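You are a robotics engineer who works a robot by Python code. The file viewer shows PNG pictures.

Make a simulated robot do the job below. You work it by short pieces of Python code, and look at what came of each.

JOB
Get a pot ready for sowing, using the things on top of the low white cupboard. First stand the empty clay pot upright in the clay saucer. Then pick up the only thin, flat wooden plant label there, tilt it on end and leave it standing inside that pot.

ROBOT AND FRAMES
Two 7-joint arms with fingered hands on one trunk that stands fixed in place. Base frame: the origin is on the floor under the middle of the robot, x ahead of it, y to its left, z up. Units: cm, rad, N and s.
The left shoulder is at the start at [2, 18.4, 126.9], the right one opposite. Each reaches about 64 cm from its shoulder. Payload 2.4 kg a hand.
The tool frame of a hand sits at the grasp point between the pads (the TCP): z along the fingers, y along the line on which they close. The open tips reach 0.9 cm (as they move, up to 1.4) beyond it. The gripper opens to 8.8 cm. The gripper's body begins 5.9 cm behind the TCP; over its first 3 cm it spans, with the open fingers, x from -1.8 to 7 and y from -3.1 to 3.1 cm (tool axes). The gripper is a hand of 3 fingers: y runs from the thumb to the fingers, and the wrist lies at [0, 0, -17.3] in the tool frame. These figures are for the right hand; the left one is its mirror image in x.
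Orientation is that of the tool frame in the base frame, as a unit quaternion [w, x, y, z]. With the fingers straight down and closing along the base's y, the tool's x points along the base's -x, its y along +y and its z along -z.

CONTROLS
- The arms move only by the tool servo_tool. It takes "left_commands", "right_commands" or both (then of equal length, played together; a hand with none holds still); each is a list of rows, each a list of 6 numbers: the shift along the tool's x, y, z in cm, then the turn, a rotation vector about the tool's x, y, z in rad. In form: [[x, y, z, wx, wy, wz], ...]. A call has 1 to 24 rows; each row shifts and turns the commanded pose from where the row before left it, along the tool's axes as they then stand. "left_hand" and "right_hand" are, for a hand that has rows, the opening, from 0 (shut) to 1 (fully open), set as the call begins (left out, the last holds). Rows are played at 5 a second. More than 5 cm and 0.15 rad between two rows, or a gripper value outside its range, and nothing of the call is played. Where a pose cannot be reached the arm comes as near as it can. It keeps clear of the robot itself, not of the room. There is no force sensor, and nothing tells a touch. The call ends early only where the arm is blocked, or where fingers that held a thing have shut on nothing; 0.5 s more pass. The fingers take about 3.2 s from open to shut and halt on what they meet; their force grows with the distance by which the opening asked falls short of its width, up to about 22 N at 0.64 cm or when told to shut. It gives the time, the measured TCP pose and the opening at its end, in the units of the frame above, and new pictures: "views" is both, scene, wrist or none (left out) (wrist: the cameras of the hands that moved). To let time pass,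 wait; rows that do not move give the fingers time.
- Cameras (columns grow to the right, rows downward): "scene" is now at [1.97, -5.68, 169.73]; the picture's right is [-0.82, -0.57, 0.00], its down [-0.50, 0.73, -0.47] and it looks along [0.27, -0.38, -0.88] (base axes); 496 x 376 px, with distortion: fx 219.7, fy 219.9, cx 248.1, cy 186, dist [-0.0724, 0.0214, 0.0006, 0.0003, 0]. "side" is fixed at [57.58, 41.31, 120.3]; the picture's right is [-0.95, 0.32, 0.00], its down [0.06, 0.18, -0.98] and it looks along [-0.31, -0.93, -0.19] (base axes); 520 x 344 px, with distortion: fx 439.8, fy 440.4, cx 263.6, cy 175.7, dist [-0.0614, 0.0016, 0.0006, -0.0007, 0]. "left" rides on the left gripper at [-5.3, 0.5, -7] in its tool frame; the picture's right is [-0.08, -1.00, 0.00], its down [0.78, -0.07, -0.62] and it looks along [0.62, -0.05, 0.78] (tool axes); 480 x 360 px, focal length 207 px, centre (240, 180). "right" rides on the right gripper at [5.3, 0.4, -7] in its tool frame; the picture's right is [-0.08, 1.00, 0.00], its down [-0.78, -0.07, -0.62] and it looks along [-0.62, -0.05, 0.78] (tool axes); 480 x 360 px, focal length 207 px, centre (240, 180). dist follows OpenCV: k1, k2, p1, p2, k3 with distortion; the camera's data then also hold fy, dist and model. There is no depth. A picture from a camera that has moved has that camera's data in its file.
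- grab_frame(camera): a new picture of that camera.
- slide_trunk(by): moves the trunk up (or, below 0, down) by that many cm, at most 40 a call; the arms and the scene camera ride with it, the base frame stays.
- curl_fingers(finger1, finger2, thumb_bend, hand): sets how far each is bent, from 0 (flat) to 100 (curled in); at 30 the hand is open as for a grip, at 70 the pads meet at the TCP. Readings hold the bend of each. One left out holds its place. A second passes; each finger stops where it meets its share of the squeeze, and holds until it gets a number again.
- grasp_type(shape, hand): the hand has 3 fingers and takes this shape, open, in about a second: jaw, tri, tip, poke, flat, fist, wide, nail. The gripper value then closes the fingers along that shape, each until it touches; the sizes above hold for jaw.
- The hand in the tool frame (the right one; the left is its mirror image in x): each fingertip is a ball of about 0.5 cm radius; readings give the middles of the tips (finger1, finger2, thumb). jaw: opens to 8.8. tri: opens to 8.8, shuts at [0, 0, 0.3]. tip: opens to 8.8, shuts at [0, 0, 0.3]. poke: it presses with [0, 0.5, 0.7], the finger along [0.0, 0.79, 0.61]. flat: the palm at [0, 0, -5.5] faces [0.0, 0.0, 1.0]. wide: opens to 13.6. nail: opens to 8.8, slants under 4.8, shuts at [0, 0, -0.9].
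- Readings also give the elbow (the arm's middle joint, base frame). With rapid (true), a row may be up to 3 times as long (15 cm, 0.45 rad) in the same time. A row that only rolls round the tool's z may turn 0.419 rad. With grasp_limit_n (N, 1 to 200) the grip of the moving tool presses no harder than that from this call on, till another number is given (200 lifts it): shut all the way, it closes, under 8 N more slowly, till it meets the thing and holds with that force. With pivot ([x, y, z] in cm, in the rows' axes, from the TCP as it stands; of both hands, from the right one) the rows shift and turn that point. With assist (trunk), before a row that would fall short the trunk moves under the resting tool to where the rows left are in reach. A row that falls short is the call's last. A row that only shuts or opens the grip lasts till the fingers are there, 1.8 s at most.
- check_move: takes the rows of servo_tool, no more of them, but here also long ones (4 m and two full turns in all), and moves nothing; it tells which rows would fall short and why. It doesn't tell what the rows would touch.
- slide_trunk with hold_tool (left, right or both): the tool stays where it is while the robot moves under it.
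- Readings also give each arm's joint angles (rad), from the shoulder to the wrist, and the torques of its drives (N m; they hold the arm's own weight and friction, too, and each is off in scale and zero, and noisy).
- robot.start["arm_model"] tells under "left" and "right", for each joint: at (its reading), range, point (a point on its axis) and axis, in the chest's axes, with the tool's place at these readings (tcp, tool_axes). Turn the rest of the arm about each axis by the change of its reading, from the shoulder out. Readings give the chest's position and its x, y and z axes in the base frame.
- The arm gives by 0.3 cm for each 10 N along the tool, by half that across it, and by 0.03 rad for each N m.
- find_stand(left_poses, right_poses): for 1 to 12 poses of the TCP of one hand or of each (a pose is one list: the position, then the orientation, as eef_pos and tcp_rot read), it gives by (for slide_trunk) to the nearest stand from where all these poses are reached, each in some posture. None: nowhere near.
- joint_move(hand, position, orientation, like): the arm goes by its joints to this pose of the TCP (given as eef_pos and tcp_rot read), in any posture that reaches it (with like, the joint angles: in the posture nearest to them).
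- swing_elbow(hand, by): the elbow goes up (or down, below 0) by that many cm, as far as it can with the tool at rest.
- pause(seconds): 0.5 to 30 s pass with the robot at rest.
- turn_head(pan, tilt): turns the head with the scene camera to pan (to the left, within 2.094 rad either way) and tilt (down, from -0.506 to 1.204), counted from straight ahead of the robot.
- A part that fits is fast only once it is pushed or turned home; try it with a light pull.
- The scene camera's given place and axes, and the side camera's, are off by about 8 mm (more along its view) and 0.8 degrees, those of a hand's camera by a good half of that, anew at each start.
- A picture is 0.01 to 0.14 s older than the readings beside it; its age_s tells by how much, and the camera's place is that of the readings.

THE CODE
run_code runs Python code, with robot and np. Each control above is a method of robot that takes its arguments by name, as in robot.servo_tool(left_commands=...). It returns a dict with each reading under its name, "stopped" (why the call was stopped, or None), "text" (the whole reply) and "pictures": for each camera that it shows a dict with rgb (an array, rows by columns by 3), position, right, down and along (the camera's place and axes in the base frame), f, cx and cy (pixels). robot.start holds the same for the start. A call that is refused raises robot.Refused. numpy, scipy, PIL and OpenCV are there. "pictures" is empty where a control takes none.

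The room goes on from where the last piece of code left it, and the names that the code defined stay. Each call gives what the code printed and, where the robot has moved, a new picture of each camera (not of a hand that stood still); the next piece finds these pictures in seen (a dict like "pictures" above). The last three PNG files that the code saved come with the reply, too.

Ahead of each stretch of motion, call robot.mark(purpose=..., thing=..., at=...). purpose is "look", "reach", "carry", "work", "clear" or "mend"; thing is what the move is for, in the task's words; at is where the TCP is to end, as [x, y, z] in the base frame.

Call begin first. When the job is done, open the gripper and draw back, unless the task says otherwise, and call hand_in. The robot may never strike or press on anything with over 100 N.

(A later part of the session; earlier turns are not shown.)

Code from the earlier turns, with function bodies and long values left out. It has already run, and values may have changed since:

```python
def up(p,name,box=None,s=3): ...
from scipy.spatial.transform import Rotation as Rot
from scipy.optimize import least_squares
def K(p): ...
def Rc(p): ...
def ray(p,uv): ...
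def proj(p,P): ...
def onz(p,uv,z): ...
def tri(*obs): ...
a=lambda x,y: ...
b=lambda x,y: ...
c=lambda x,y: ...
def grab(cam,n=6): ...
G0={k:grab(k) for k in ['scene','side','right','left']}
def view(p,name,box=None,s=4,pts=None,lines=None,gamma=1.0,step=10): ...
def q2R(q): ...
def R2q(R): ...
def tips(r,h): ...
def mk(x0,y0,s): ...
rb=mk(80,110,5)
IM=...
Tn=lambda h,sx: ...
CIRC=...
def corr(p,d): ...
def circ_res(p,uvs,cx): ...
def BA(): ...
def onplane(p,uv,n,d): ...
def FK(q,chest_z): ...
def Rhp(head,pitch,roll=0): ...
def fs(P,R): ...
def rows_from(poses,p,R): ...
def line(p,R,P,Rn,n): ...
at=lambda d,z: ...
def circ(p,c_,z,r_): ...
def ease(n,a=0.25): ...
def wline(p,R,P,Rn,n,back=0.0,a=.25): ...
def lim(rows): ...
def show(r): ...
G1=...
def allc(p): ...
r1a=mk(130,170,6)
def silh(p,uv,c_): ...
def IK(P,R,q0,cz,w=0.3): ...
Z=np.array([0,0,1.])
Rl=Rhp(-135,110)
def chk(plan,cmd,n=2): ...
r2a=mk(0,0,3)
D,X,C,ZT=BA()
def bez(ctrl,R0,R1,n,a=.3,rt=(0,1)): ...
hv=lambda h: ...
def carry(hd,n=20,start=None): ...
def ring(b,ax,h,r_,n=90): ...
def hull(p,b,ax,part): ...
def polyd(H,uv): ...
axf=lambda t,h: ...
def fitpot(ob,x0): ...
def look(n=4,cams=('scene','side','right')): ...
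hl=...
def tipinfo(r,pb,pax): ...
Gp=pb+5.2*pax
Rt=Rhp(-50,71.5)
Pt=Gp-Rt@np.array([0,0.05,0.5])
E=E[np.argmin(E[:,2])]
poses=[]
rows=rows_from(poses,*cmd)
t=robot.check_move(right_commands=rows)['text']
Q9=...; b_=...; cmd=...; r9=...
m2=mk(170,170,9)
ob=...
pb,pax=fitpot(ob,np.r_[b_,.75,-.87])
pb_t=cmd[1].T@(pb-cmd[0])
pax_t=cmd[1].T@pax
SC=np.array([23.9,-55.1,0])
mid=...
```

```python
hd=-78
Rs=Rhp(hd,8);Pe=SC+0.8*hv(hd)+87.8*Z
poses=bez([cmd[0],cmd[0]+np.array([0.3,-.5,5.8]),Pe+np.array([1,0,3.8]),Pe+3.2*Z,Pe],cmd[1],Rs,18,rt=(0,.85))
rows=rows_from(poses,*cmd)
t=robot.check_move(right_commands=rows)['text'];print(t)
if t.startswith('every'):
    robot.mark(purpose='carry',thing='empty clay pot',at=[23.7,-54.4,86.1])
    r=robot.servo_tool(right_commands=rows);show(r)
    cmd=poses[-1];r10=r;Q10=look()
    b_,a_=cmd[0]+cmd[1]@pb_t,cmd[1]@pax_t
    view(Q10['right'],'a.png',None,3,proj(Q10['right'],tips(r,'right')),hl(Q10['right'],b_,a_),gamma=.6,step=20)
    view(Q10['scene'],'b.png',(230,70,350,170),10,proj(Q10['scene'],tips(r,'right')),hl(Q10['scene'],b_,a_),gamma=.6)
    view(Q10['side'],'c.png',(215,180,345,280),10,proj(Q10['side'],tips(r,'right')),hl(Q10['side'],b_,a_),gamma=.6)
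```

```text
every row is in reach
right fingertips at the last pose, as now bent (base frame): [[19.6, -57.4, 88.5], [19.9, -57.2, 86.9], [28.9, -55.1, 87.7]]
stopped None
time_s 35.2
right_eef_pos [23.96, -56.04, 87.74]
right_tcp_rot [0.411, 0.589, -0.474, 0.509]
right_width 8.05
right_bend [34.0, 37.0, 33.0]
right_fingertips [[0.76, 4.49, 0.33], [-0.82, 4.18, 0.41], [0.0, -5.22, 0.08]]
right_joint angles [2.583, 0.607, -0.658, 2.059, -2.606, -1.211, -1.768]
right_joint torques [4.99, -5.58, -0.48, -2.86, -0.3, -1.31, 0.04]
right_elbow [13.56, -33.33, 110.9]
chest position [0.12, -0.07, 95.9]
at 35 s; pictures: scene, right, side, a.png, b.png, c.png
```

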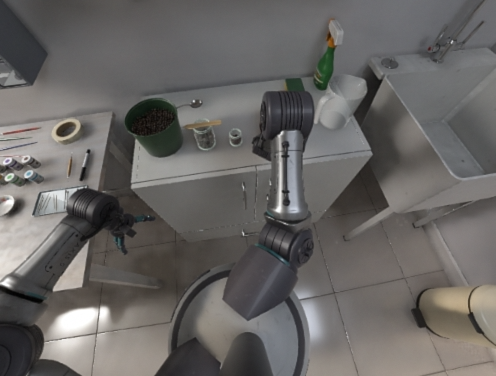

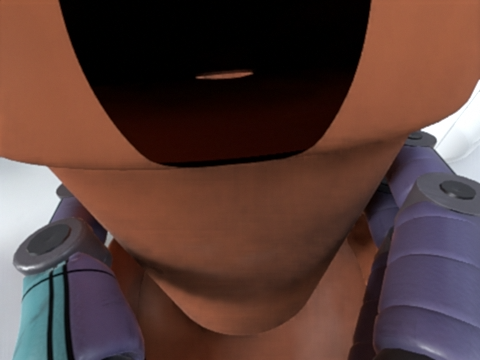

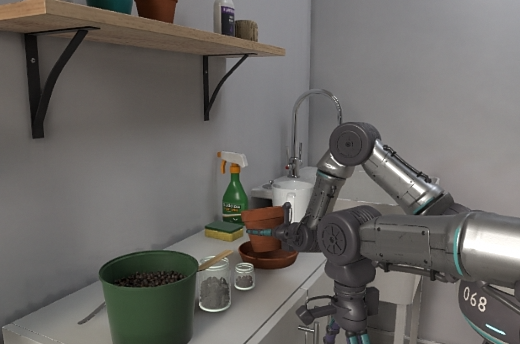

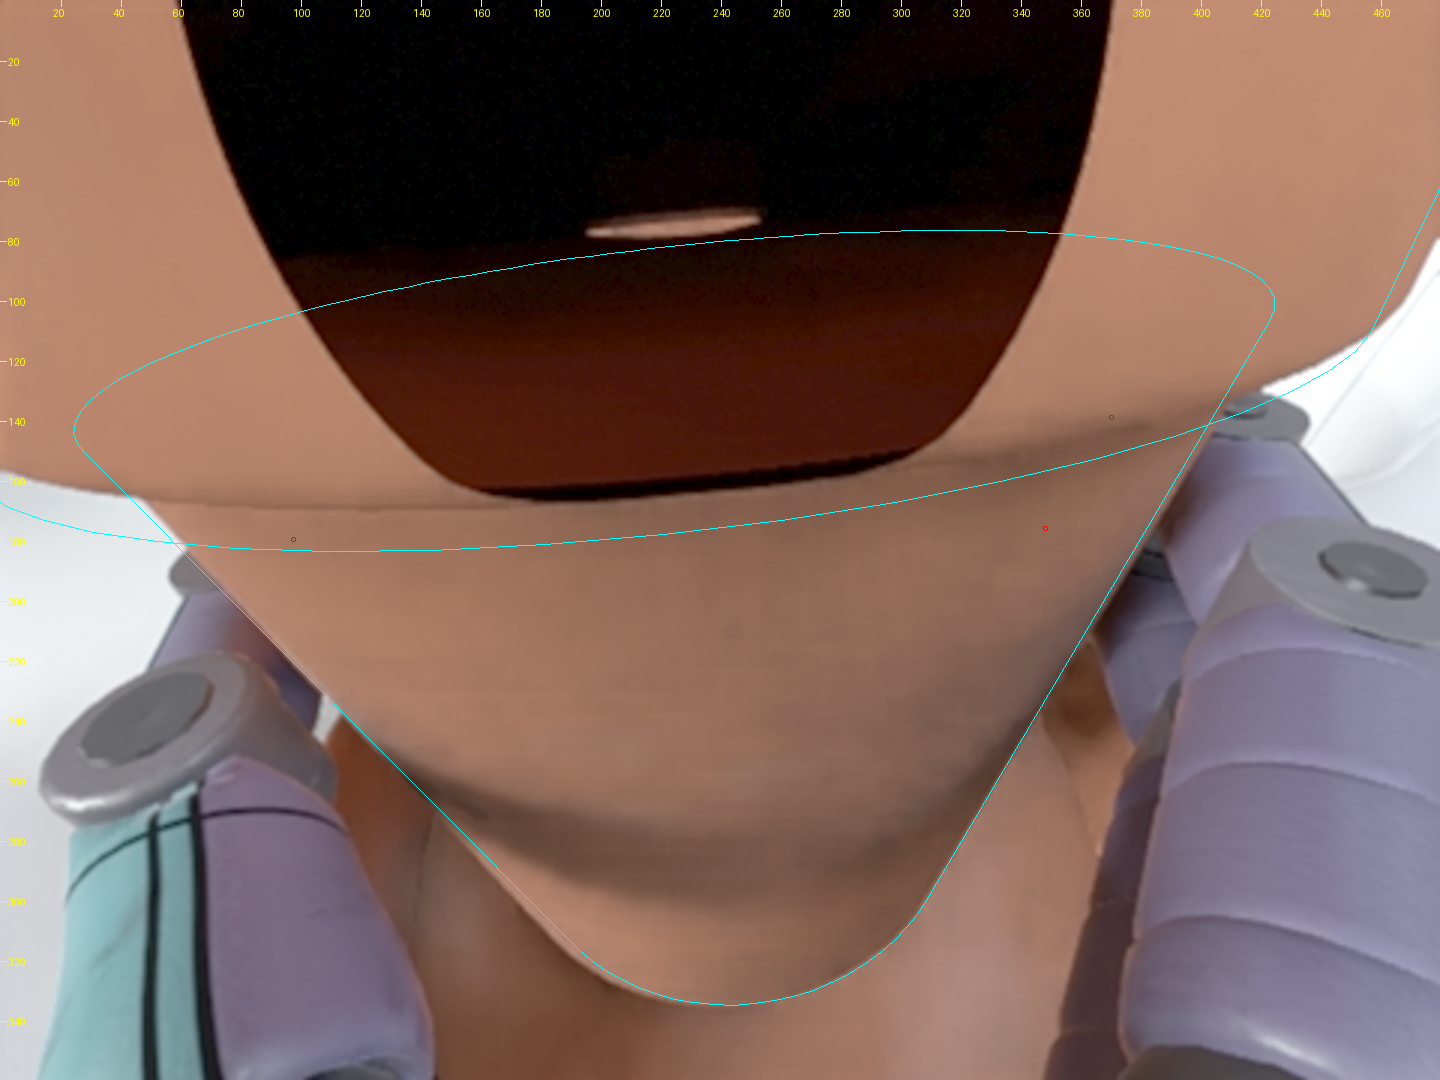

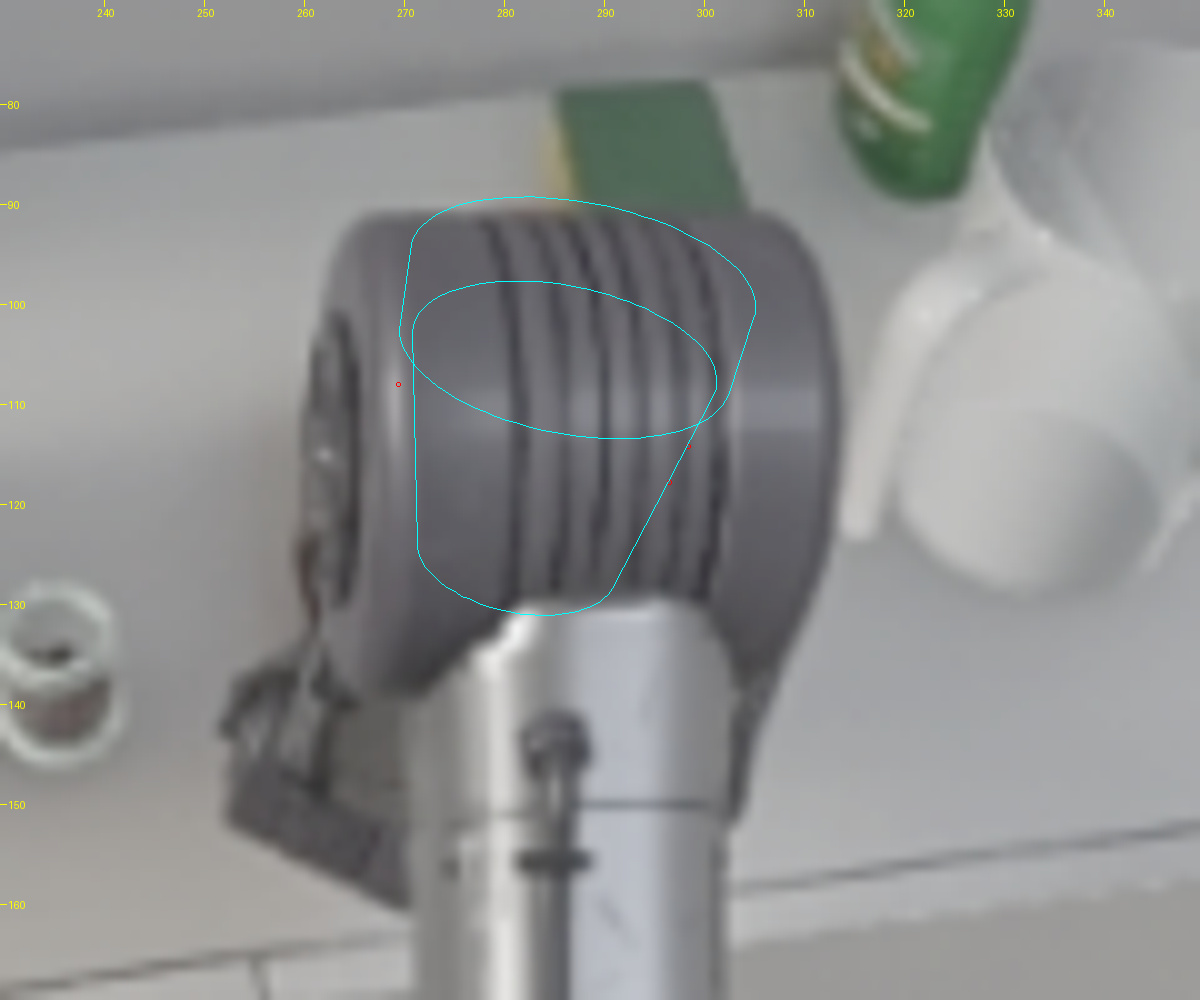

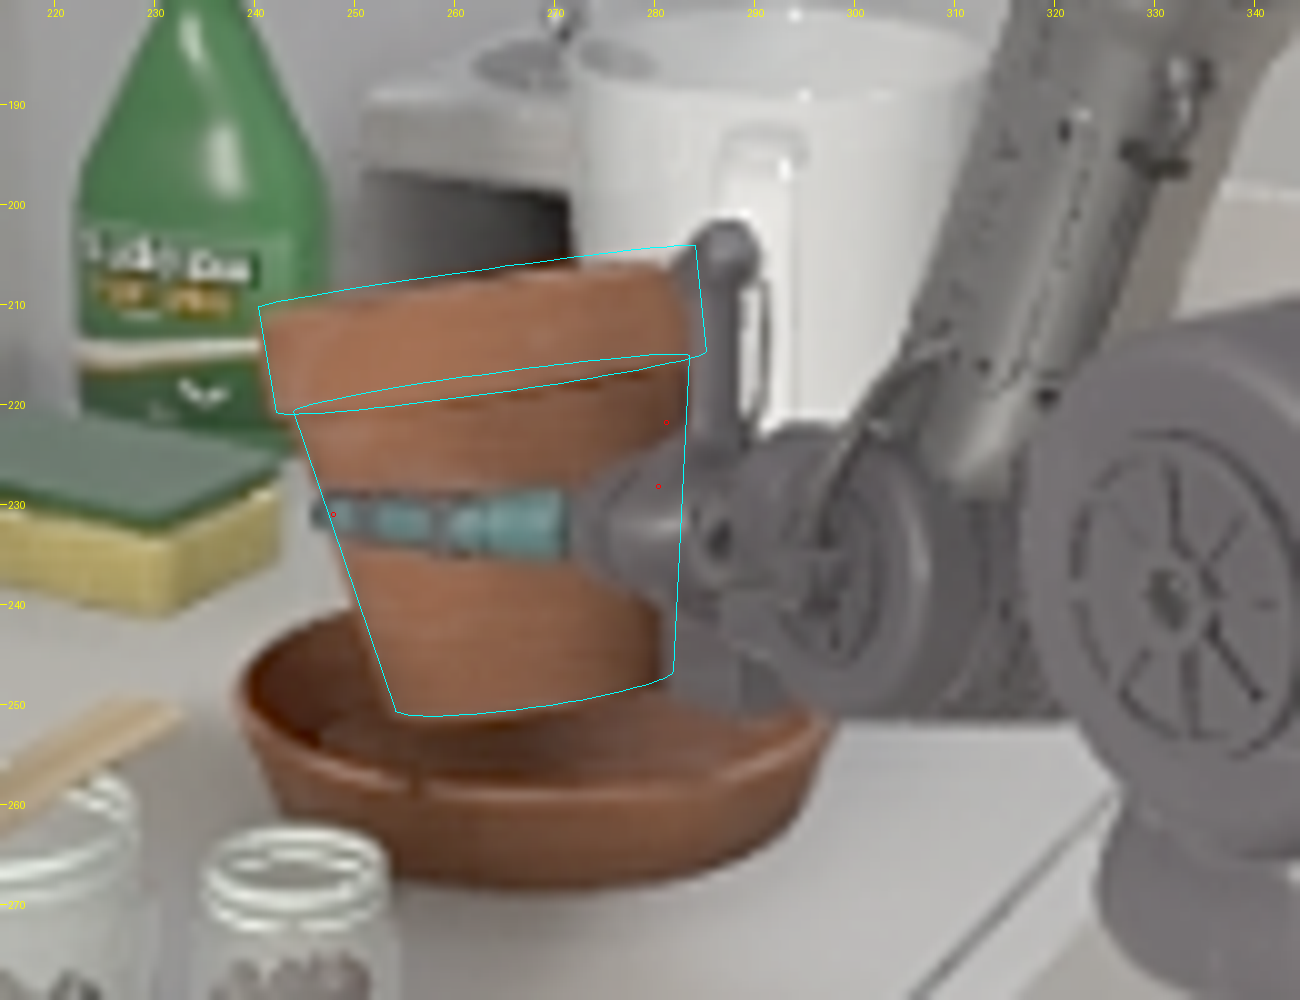

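```python
Ra=Rhp(hd,6);Pa=SC+0.1*hv(hd)+86.75*Z
Rf=Rhp(hd,1.5);Pf=SC-1.0*hv(hd)+86.05*Z
poses=line(*cmd,Pa,Ra,4)+line(Pa,Ra,Pf,Rf,5)
rows=rows_from(poses,*cmd)
t=robot.check_move(right_commands=rows)['text'];print(t)
if t.startswith('every'):
    robot.mark(purpose='carry',thing='empty clay pot',at=Pf.round(1).tolist())
    r=robot.servo_tool(right_commands=rows);show(r)
    cmd=poses[-1];r11=r;Q11=look()
    b_,a_=SC-0.4*hv(hd)+80.75*Z,Z
    view(Q11['right'],'a.png',None,3,proj(Q11['right'],tips(r,'right')),hl(Q11['right'],b_,a_),gamma=.6,step=20)
    view(Q11['side'],'c.png',(215,180,345,280),10,proj(Q11['side'],tips(r,'right')),hl(Q11['side'],b_,a_),gamma=.6)
```

```text
every row is in reach
right fingertips at the last pose, as now bent (base frame): [[19.3, -55.6, 86.8], [19.6, -55.5, 85.2], [28.7, -53.3, 86.0]]
stopped None
time_s 37.4
right_eef_pos [23.66, -54.27, 86.06]
right_tcp_rot [0.442, 0.555, -0.447, 0.544]
right_width 8.04
right_bend [34.0, 37.0, 33.0]
right_fingertips [[0.81, 4.36, 0.41], [-0.79, 4.13, 0.39], [0.0, -5.22, 0.08]]
right_joint angles [2.419, 0.663, -0.545, 2.084, -2.611, -1.477, -1.681]
right_joint torques [4.18, -3.47, 0.49, -1.19, 0.07, -0.21, 0.13]
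right_elbow [15.38, -34.45, 107.98]
chest position [0.11, -0.03, 95.93]
at 37 s; pictures: scene, right, side, a.png, c.png
```

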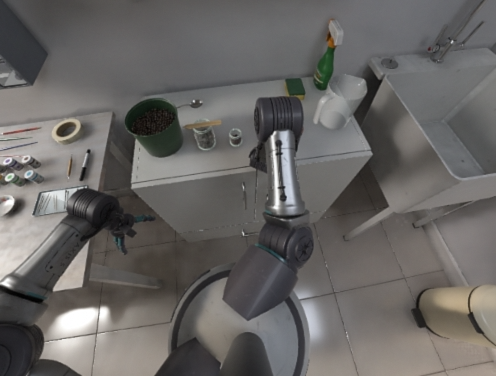

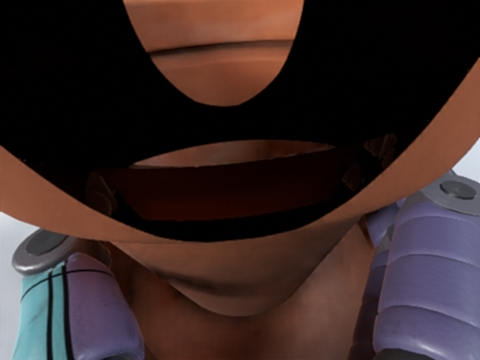

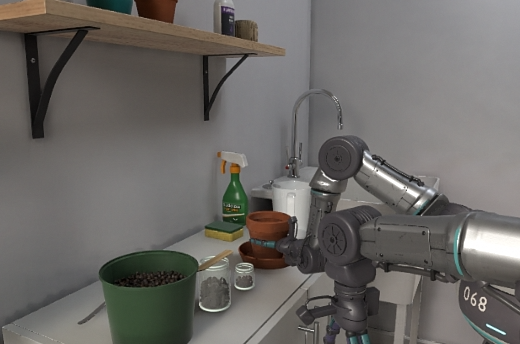

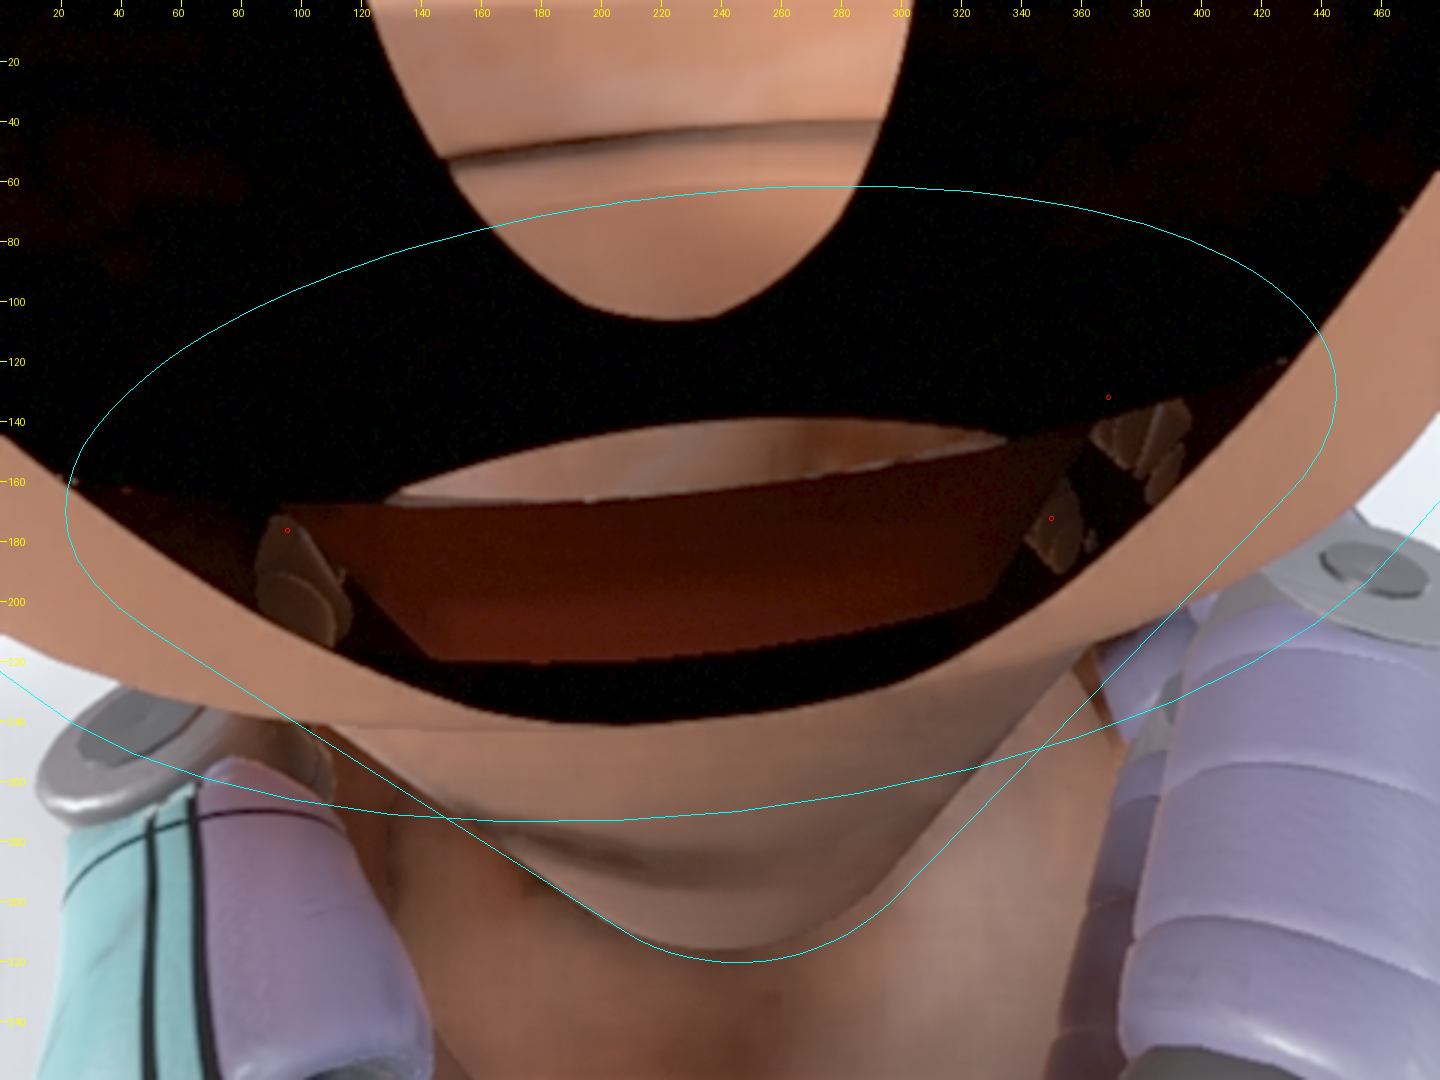

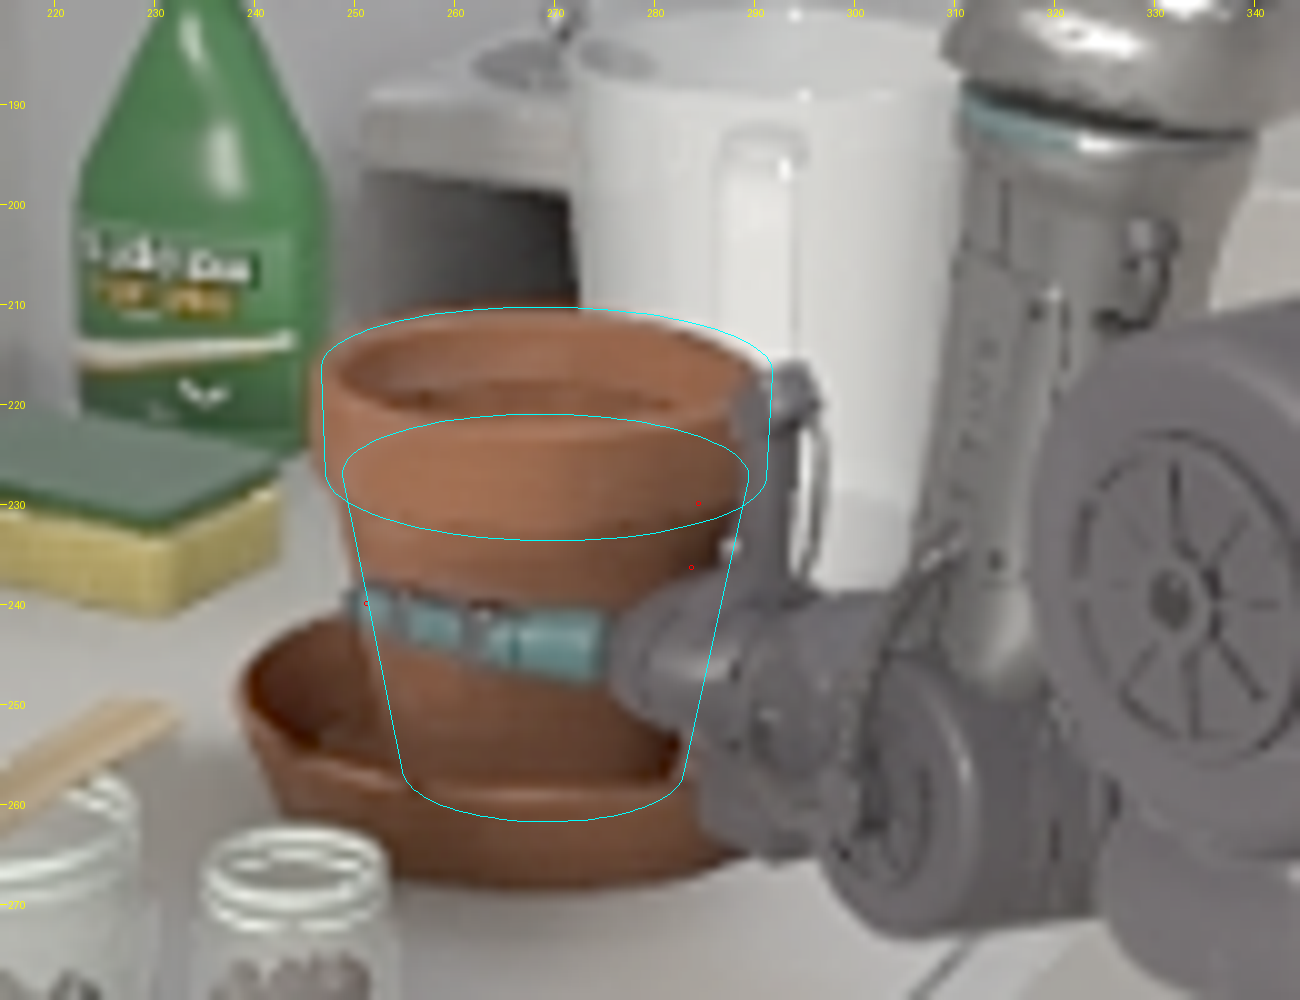

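```python
def handpts(w):
    # rough centre lines of the fingers and corners of the body in the tool frame, with radii
    W=[0,4.4,8.8,11.2,13.6]
    J=[np.c_[[2.2]*5,[-6.2]*5],np.c_[[1.8,2.9,3.95,4.3,4.7],[-2.8,-2.8,-3.28,-3.5,-3.9]],np.c_[[.6,2.7,4.7,5.4,6.2],[-1.2,-.7,-1.2,-1.7,-2.35]],np.c_[[.5,2.7,4.95,6.1,7.2],[.3,.85,.33,-.45,-1.33]]]
    j=np.array([[np.interp(w,W,a_[:,0]),np.interp(w,W,a_[:,1])] for a_ in J])
    seg=np.vstack([np.linspace(j[i],j[i+1],4) for i in range(3)])
    P=[np.c_[np.full(len(seg),x),sy*seg[:,0],seg[:,1],np.full(len(seg),.62)] for x,sy in [(.8,1),(-.8,1),(0,-1)]]
    B=[[x,y,z,0] for x in(-1.8,0,1.8) for y in(-2.5,0,2.5) for z in(-5.9,-9)]+[[0,0,-5.5,0],[5.8,.4,-7.6,1.15],[4,0,-8.3,.5],[-4.25,0,-7,0],[-4.25,0,-10,0],[0,0,-17.3,4.4],[0,0,-13,3]]
    return np.vstack(P+[np.array(B)])
def cyl(P,c_,r_,z0,z1):
    d=np.linalg.norm(P[:,:2]-np.array(c_[:2]),axis=1)-r_;h=np.maximum(z0-P[:,2],P[:,2]-z1)
    return np.where((d<0)&(h<0),np.maximum(d,h),np.hypot(np.maximum(d,0),np.maximum(h,0)))
PC=np.array([24.0,-55.2,0])
def clear(P,R,w):
    H=handpts(w);X_=P+H[:,:3]@R.T
    return {k:round(float((cyl(X_,*a_)-H[:,3]).min()),1) for k,a_ in {'collar':(PC,5.42,88.5,91.1),'body':(PC,4.6,81,88.5),'saucer':(SC,7.5,80,82.8),'sjar':(C['sjar'],2.2,80,84.5),'jar':(C['jar'],2.9,80,89.0),'green':(C['green'],7.9,80,92.6)}.items()}
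Lb=(X['lb1']+X['lb2'])/2;Ld=X['ltip']-Lb;Ld[2]=0;print(np.linalg.norm(Ld));Ld/=np.linalg.norm(Ld);Lh=np.degrees(np.arctan2(Ld[1],Ld[0]))
Rl=Rhp(Lh-180,110);Pl=np.r_[Lb[:2],89.1]+1.5*Ld+0.3*Rl[:,2]
Ru=Rhp(-82,16);Pu=cmd[0]-3.2*hv(hd)+np.array([1.0,.3,7.8])
out1=[cmd]*4+bez([cmd[0],cmd[0]-3.0*hv(hd)+.5*Z,Pu-np.array([1,.3,4]),Pu],cmd[1],Ru,11,rt=(.2,1))
out2=bez([Pu,Pu+np.array([3,3,2]),Pl-Rl[:,2]*7,Pl-Rl[:,2]*3],Ru,Rl,18)
w=8.0
for P,R in out1: w=min(13.6,w+.5);print(P.round(1),round(w,1),clear(P,R,w))
for P,R in out2: w=max(3.8,w-.5);print(P.round(1),round(w,1),clear(P,R,w))
print(lim(rows_from(out1+out2,*cmd)))
print(robot.check_move(right_commands=rows_from(out1[4::2]+out2[1::2]+[(Pl,Rl)],*cmd))['text'])
```

```text
11.855412281872209
[ 23.7 -54.1  86. ] 8.5 {'collar': 1.0, 'body': -0.4, 'saucer': 0.6, 'sjar': 7.6, 'jar': 14.2, 'green': 22.7}
[ 23.7 -54.1  86. ] 9.0 {'collar': 1.0, 'body': -0.2, 'saucer': 0.6, 'sjar': 7.6, 'jar': 14.2, 'green': 22.7}
[ 23.7 -54.1  86. ] 9.5 {'collar': 1.0, 'body': 0.1, 'saucer': 0.6, 'sjar': 7.6, 'jar': 14.2, 'green': 22.7}
[ 23.7 -54.1  86. ] 10.0 {'collar': 1.0, 'body': 0.3, 'saucer': 0.6, 'sjar': 7.6, 'jar': 14.2, 'green': 22.7}
[ 23.6 -53.8  86.1] 10.5 {'collar': 1.0, 'body': 0.7, 'saucer': 0.9, 'sjar': 7.3, 'jar': 14.2, 'green': 22.7}
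[ 23.5 -53.2  86.3] 11.0 {'collar': 1.1, 'body': 1.2, 'saucer': 1.5, 'sjar': 6.9, 'jar': 14.3, 'green': 22.7}
[ 23.3 -52.4  86.9] 11.5 {'collar': 1.3, 'body': 1.8, 'saucer': 2.4, 'sjar': 6.6, 'jar': 14.5, 'green': 22.6}
[ 23.3 -51.8  87.8] 12.0 {'collar': 1.7, 'body': 2.5, 'saucer': 3.4, 'sjar': 6.5, 'jar': 14.4, 'green': 22.4}
[ 23.3 -51.4  88.8] 12.5 {'collar': 2.2, 'body': 3.0, 'saucer': 4.4, 'sjar': 6.6, 'jar': 14.3, 'green': 22.2}
[ 23.3 -51.1  89.8] 13.0 {'collar': 2.5, 'body': 3.5, 'saucer': 5.5, 'sjar': 7.1, 'jar': 13.8, 'green': 21.9}
[ 23.4 -51.   90.9] 13.5 {'collar': 2.9, 'body': 4.1, 'saucer': 6.7, 'sjar': 7.6, 'jar': 13.5, 'green': 21.6}
[ 23.6 -50.8  91.9] 13.6 {'collar': 3.0, 'body': 4.7, 'saucer': 7.9, 'sjar': 8.5, 'jar': 13.5, 'green': 21.4}
[ 23.8 -50.8  92.9] 13.6 {'collar': 3.2, 'body': 5.3, 'saucer': 9.0, 'sjar': 9.3, 'jar': 13.6, 'green': 21.3}
[ 23.9 -50.7  93.5] 13.6 {'collar': 3.4, 'body': 5.7, 'saucer': 9.7, 'sjar': 9.8, 'jar': 13.8, 'green': 21.2}
[ 24.  -50.7  93.8] 13.6 {'collar': 3.5, 'body': 5.9, 'saucer': 10.1, 'sjar': 10.1, 'jar': 13.8, 'green': 21.2}
[ 24.2 -50.5  94. ] 13.1 {'collar': 3.3, 'body': 5.7, 'saucer': 10.1, 'sjar': 10.3, 'jar': 13.9, 'green': 21.0}
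[ 24.6 -50.1  94.2] 12.6 {'collar': 3.2, 'body': 5.6, 'saucer': 10.1, 'sjar': 10.6, 'jar': 13.9, 'green': 20.6}
[ 25.2 -49.6  94.4] 12.1 {'collar': 3.1, 'body': 5.6, 'saucer': 10.2, 'sjar': 10.9, 'jar': 13.8, 'green': 20.2}
[ 26.  -48.9  94.6] 11.6 {'collar': 3.1, 'body': 5.6, 'saucer': 10.2, 'sjar': 11.1, 'jar': 13.5, 'green': 19.7}
[ 27.  -48.1  94.8] 11.1 {'collar': 3.4, 'body': 5.9, 'saucer': 10.2, 'sjar': 11.3, 'jar': 13.1, 'green': 19.4}
[ 28.  -47.3  95. ] 10.6 {'collar': 4.0, 'body': 6.3, 'saucer': 10.3, 'sjar': 11.4, 'jar': 12.7, 'green': 19.4}
[ 29.1 -46.5  95. ] 10.1 {'collar': 4.5, 'body': 7.0, 'saucer': 10.5, 'sjar': 11.4, 'jar': 12.1, 'green': 19.0}
[ 30.1 -45.7  95. ] 9.6 {'collar': 5.1, 'body': 7.5, 'saucer': 10.7, 'sjar': 10.4, 'jar': 11.5, 'green': 18.0}
[ 31.1 -44.9  95. ] 9.1 {'collar': 6.0, 'body': 8.1, 'saucer': 11.1, 'sjar': 9.5, 'jar': 10.7, 'green': 17.1}
[ 32.2 -44.1  94.8] 8.6 {'collar': 7.1, 'body': 9.0, 'saucer': 11.5, 'sjar': 8.8, 'jar': 9.9, 'green': 16.3}
[ 33.2 -43.3  94.6] 8.1 {'collar': 8.3, 'body': 10.1, 'saucer': 11.9, 'sjar': 8.4, 'jar': 9.0, 'green': 15.6}
[ 34.3 -42.5  94.4] 7.6 {'collar': 9.6, 'body': 11.2, 'saucer': 12.5, 'sjar': 8.1, 'jar': 8.1, 'green': 14.8}
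[ 35.3 -41.7  94. ] 7.1 {'collar': 10.9, 'body': 12.4, 'saucer': 13.1, 'sjar': 7.8, 'jar': 7.0, 'green': 13.8}
[ 36.2 -41.   93.5] 6.6 {'collar': 10.2, 'body': 12.8, 'saucer': 13.8, 'sjar': 7.4, 'jar': 5.6, 'green': 12.8}
[ 37.  -40.5  92.9] 6.1 {'collar': 9.5, 'body': 12.0, 'saucer': 14.2, 'sjar': 6.9, 'jar': 4.5, 'green': 12.0}
[ 37.4 -40.1  92.4] 5.6 {'collar': 8.9, 'body': 11.3, 'saucer': 14.5, 'sjar': 6.5, 'jar': 3.6, 'green': 11.5}
[ 37.7 -39.9  91.9] 5.1 {'collar': 8.4, 'body': 10.8, 'saucer': 14.2, 'sjar': 6.1, 'jar': 2.9, 'green': 11.2}
[ 37.8 -39.8  91.6] 4.6 {'collar': 8.1, 'body': 10.4, 'saucer': 13.8, 'sjar': 5.9, 'jar': 2.5, 'green': 11.0}
(np.float64(1.32), np.float64(0.129), 33)
every row is in reach
right fingertips at the last pose, as now bent (base frame): [[34.8, -36.5, 88.1], [36.1, -35.7, 88.6], [42.1, -42.8, 88.7]]
at 37 s; pictures: scene, side
```

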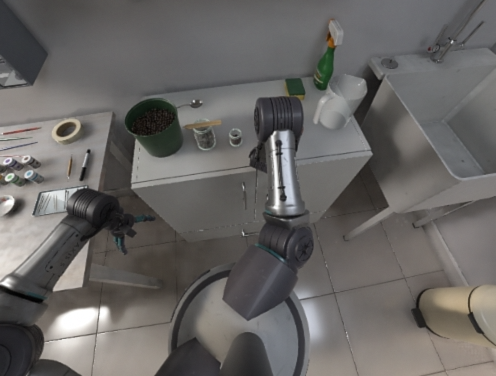

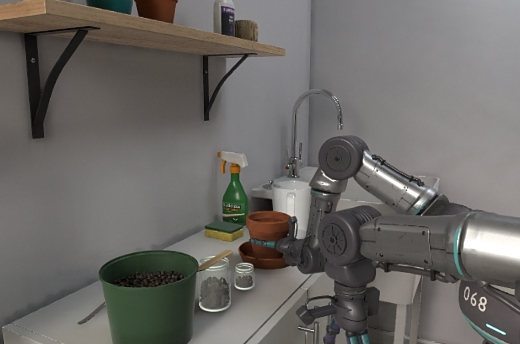

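```python
rows=rows_from(out1,*cmd)
t=robot.check_move(right_commands=rows)['text'];print(t)
if t.startswith('every'):
    robot.mark(purpose='clear',thing='empty clay pot',at=Pu.round(1).tolist())
    r=robot.servo_tool(right_commands=rows,right_hand=0.85);show(r)
    cmd=out1[-1];r12=r;Q12=look()
    view(Q12['right'],'a.png',None,3,None,[circ(Q12['right'],PC[:2],91.1,5.39),circ(Q12['right'],C['saucer'][:2],C['saucer'][2],C['saucer'][3])],gamma=.6,step=20)
    rows=rows_from(out2,*cmd)
    t=robot.check_move(right_commands=rows)['text'];print(t)
    if r['stopped'] is None and t.startswith('every'):
        robot.mark(purpose='reach',thing='wooden plant label',at=Pl.round(1).tolist())
        r=robot.servo_tool(right_commands=rows,right_hand=0.27);show(r)
        cmd=out2[-1];r13=r;Q13=look()
        view(Q13['right'],'b.png',None,3,proj(Q13['right'],np.vstack([tips(r,'right'),X['ltip'],X['lb1'],X['lb2']])),[circ(Q13['right'],C['jar'][:2],C['jar'][2],C['jar'][3])],gamma=.7,step=20)
        view(Q13['side'],'c.png',(180,180,310,290),10,proj(Q13['side'],np.vstack([tips(r,'right'),X['ltip'],X['lb1'],X['lb2']])),gamma=.6)
```

```text
every row is in reach
right fingertips at the last pose, as now bent (base frame): [[19.7, -52.0, 94.4], [19.9, -51.5, 92.9], [29.1, -50.2, 93.8]]
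stopped None
time_s 41.9
right_eef_pos [23.92, -50.89, 93.83]
right_tcp_rot [0.393, 0.602, -0.524, 0.456]
right_width 11.52
right_bend [11.0, 11.0, 0.0]
right_fingertips [[0.85, 6.17, -0.44], [-0.82, 6.31, -0.48], [0.0, -6.45, -0.69]]
right_joint angles [2.768, 0.209, -0.67, 2.21, -2.211, -0.888, -1.934]
right_joint torques [3.5, -2.36, -0.29, -1.55, -0.08, -0.31, 0.02]
right_elbow [12.14, -25.0, 116.48]
chest position [-0.05, -0.12, 95.87]
every row is in reach
right fingertips at the last pose, as now bent (base frame): [[32.6, -36.2, 91.8], [33.6, -35.1, 92.3], [42.1, -44.5, 92.2]]
stopped None
time_s 45.7
right_eef_pos [37.81, -39.87, 91.5]
right_tcp_rot [0.161, -0.38, 0.908, 0.068]
right_width 3.68
right_bend [54.0, 54.0, 53.0]
right_fingertips [[0.85, 2.3, 0.4], [-0.84, 2.29, 0.24], [0.0, -2.48, 0.33]]
right_joint angles [2.587, 0.756, -0.01, 1.051, -0.29, -1.283, -2.798]
right_joint torques [4.92, -4.18, 1.55, -2.17, 0.17, -0.05, -0.05]
right_elbow [13.44, -34.53, 109.25]
chest position [-0.04, -0.12, 95.92]
at 46 s; pictures: scene, right, side, a.png, b.png, c.png
```

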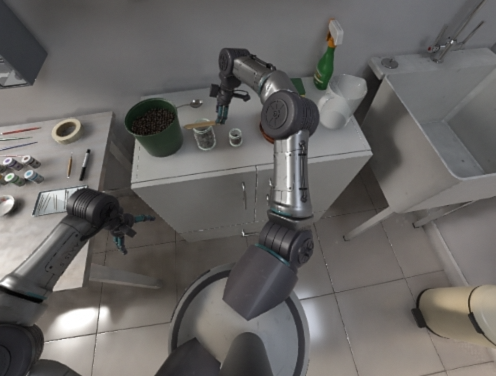

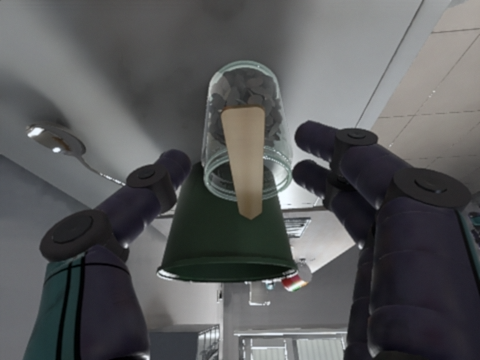

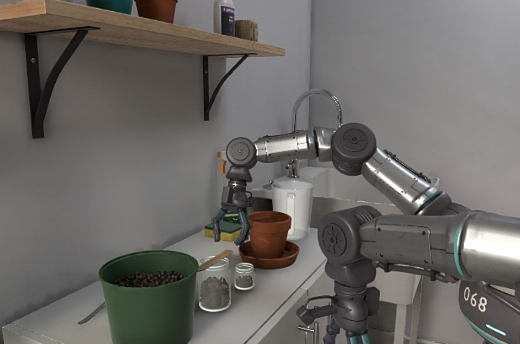

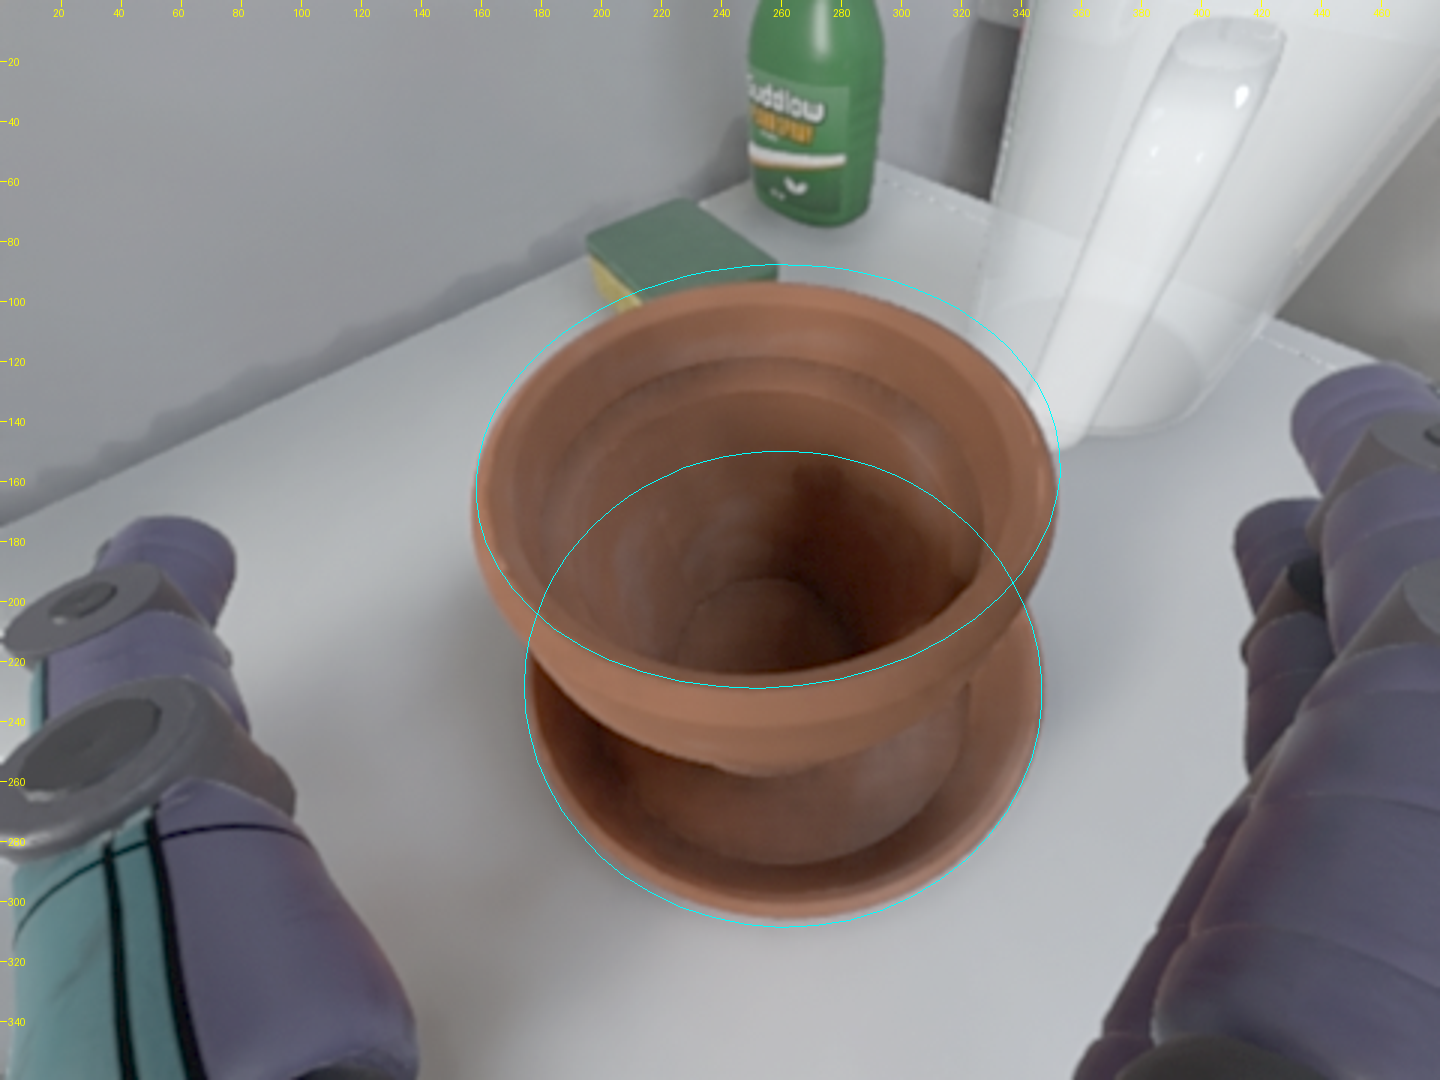

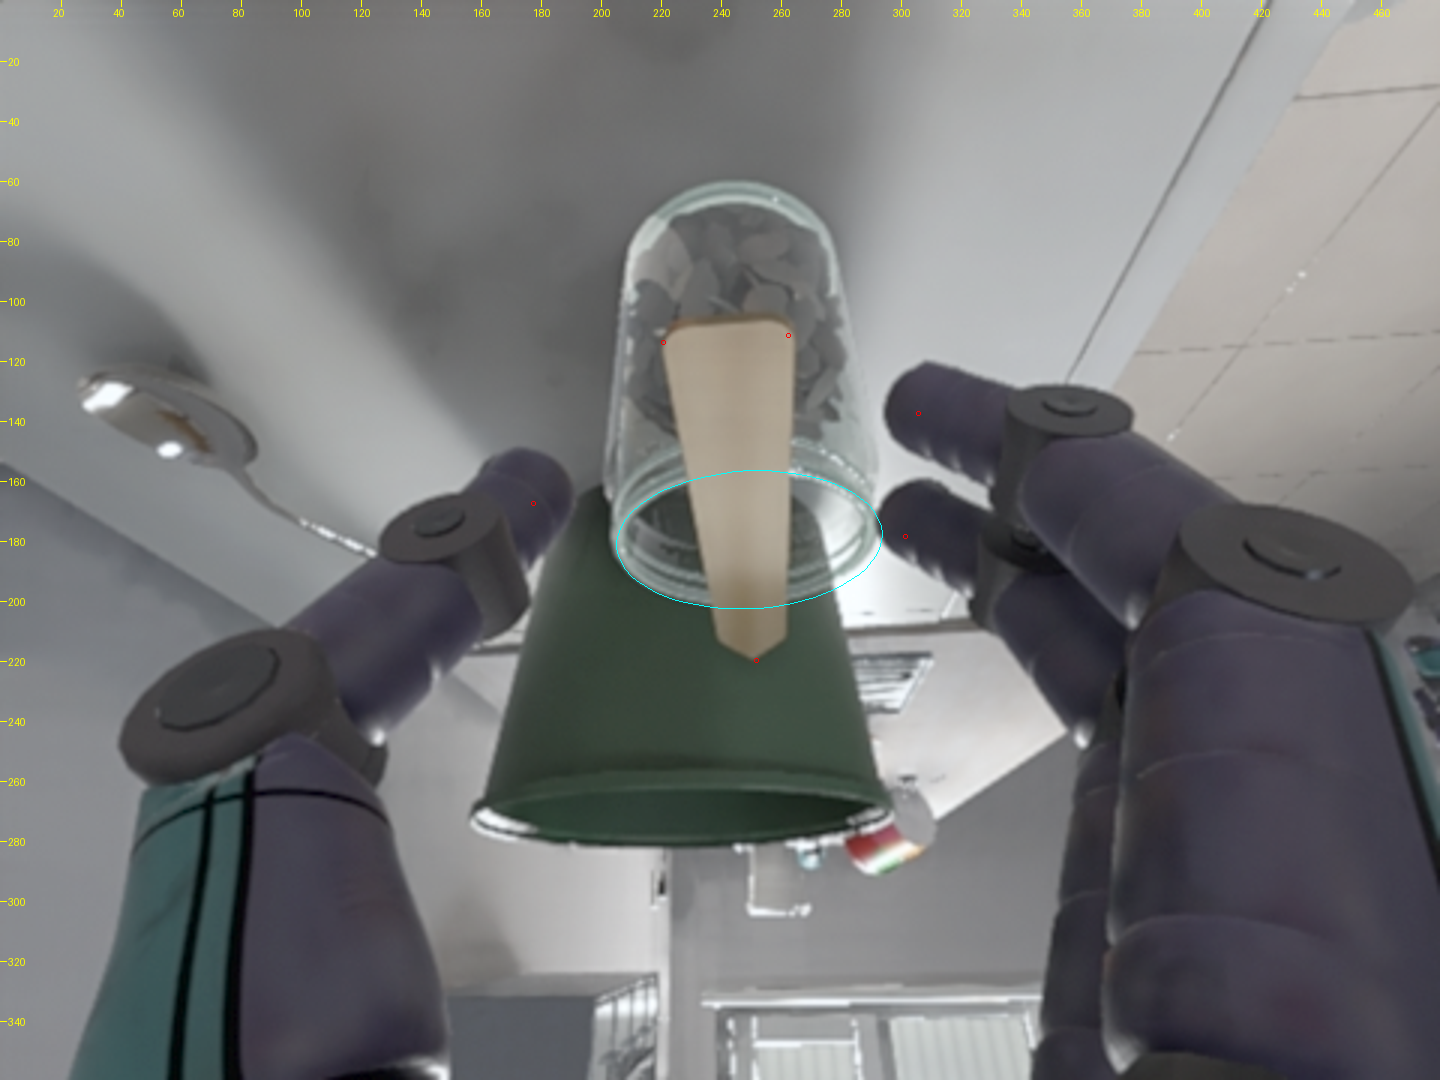

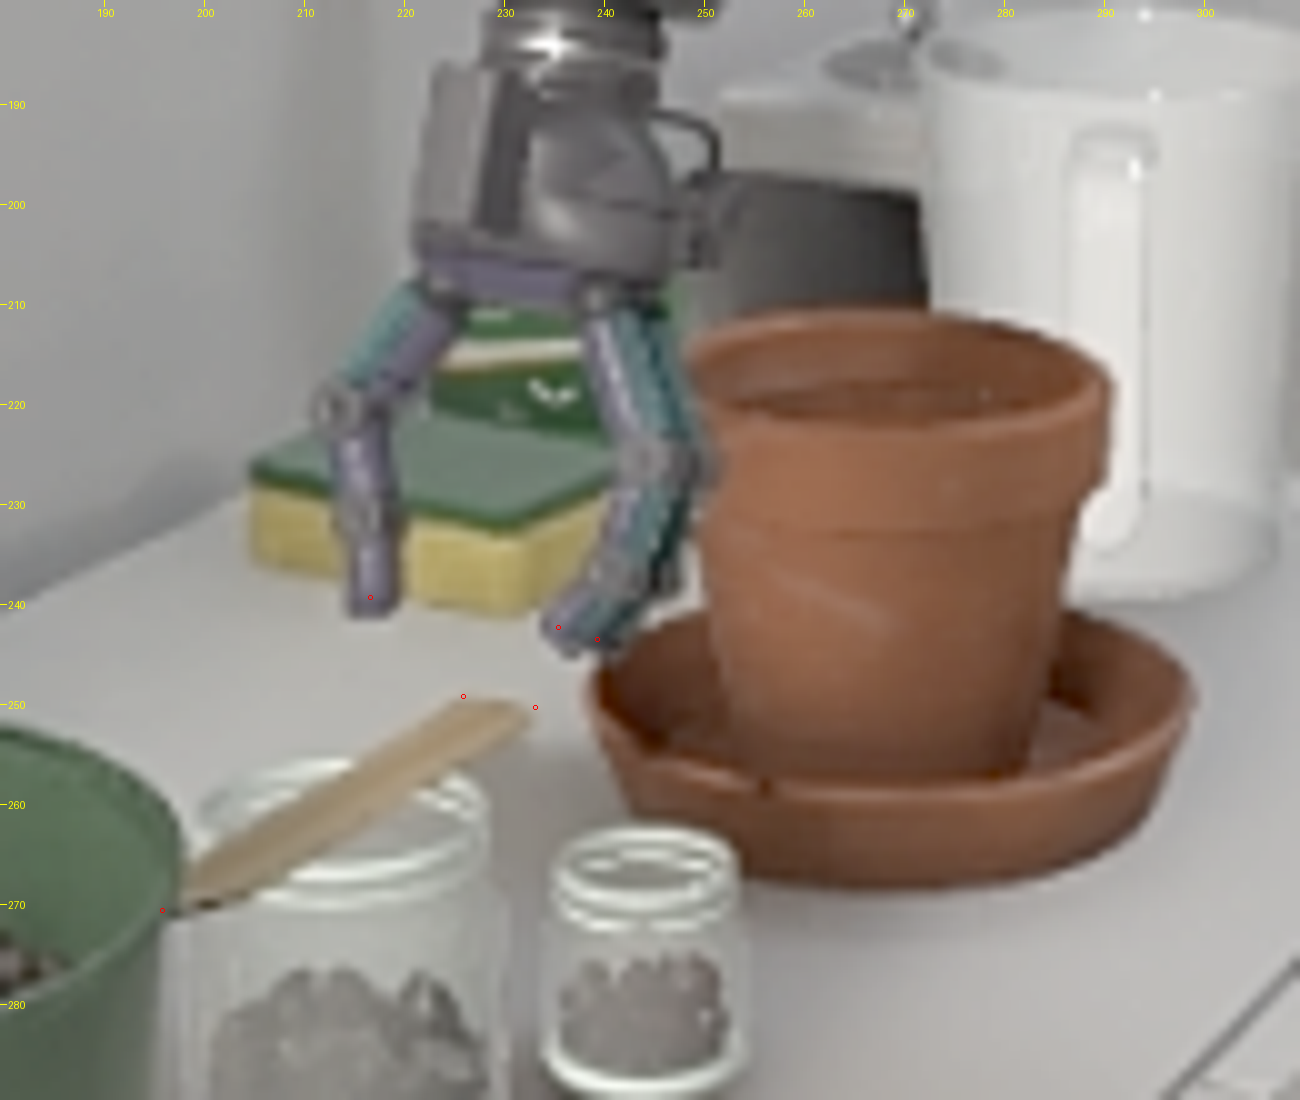

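```python
m3=mk(180,180,10)
Q={k:corr(G0[k],D[k]) for k in G0};Q1={k:corr(G1[k],D[k]) for k in G1}
def lab(x):
    d=hv(x[3]);n=hv(x[3]+90);b=x[:3];Ln,w,pt=x[4:7]
    return np.array([b+n*w/2,b+n*w/2+d*(Ln-pt),b+d*Ln,b-n*w/2+d*(Ln-pt),b-n*w/2])
ob=[(Q13['right'],[r2a(*q) for q in [(700,327),(760,321),(667,370),(685,470),(706,580),(714,625),(794,370),(790,470),(787,580),(787,625),(735,652),(770,650)]],1.5),
(Q1['right'],[r1a(*q) for q in [(150,855),(300,886),(470,924),(140,935),(300,972),(460,1005),(491,970),(88,883)]],1),
(Q['right'],[rb(*q) for q in [(460,329),(560,385),(670,450),(440,362),(540,418),(650,478),(430,335),(701,491)]],.8),
(Q13['side'],[m3(*q) for q in [(440,713),(330,780),(230,840),(500,735),(400,797),(280,868),(495,703)]],.6)]
obj=[(Q13['right'],[r2a(*q) for q in [(611,540),(640,583),(700,606),(800,604),(850,582),(880,535),(830,480),(660,490)]],1.5)]+[(corr(IM[i][1],D[IM[i][0]]),[uv],.7) for i,uv in CIRC['jar'][1]]
def f(x):
    o=[]
    for p,uvs,sg in ob:
        H=proj(p,lab(x));o+=[polyd(H,uv)/sg for uv in uvs]
    return np.array(o)
s=least_squares(f,[37.3,-40.2,89.2,45.5,12,1.8,1.5],diff_step=1e-5);xl=s.x;print(xl.round(2),np.sqrt(np.mean(s.fun**2)),np.sqrt(np.diag(np.linalg.inv(s.jac.T@s.jac))).round(2))
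s=least_squares(lambda x:np.concatenate([np.array(circ_res(p,uv,x))/sg for p,uv,sg in obj]),C['jar']);print('jar',s.x.round(2),'s',(s.x[:3]-xl[:3])@hv(xl[3]),(s.x[:3]-xl[:3])@hv(xl[3]+90))
p13=np.array(r13['right_eef_pos']);R13=q2R(r13['right_tcp_rot'])
print(p13-cmd[0],Rot.from_matrix(cmd[1].T@R13).as_rotvec())
print(((lab(xl)-p13)@R13).round(2))
print('thickness',onplane(Q13['right'],r2a(730,314),hv(xl[3]),hv(xl[3])@xl[:3]),onplane(Q13['right'],r2a(730,324),hv(xl[3]),hv(xl[3])@xl[:3]))
obp=[(Q12['right'],[r2a(*q) for q in [(472,500),(510,395),(620,315),(765,282),(900,305),(1000,375),(1056,480)]],1.5),(Q13['side'],[m3(*q) for q in [(700,345),(780,316),(880,309),(1000,322),(1080,350),(1112,385)]],.6)]
s=least_squares(lambda x:np.concatenate([np.array(circ_res(p,uv,x))/sg for p,uv,sg in obp]),[24,-55,91,5.39]);POT=s.x;print('pot',POT.round(2))
for z in [81.3,81.7,82.1]: print(z,[np.linalg.norm(onz(Q12['right'],r2a(*q),z)[:2]-POT[:2]).round(2) for q in [(675,660),(700,600),(765,578),(830,598),(862,650)]])
```

```text
[ 37.22 -40.29  89.12  44.91  12.17   1.81   1.33] 0.43435183321679943 [0.05 0.04 0.04 0.37 0.29 0.05 0.82]
jar [ 41.53 -35.92  88.95   2.85] s 6.12877335968446 0.05137822525995977
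[ 0.05552551 -0.08333437 -0.13717008] [-0.00064707 -0.00238498  0.00151798]
[[ 1.48  1.03  1.99]
 [-8.7   0.93  5.72]
 [-9.94  0.01  6.18]
 [-8.69 -0.88  5.72]
 [ 1.49 -0.78  1.98]]
thickness [ 37.18801922 -40.25378315  88.8787205 ] [ 37.19202881 -40.25780583  89.07928229]
pot [ 24.09 -54.79  90.85   5.4 ]
81.3 [np.float64(2.9), np.float64(3.12), np.float64(3.04), np.float64(3.09), np.float64(3.04)]
81.7 [np.float64(2.83), np.float64(2.92), np.float64(2.79), np.float64(2.9), np.float64(2.97)]
82.1 [np.float64(2.77), np.float64(2.72), np.float64(2.54), np.float64(2.71), np.float64(2.91)]
at 46 s; pictures: none, as the robot has not moved
```

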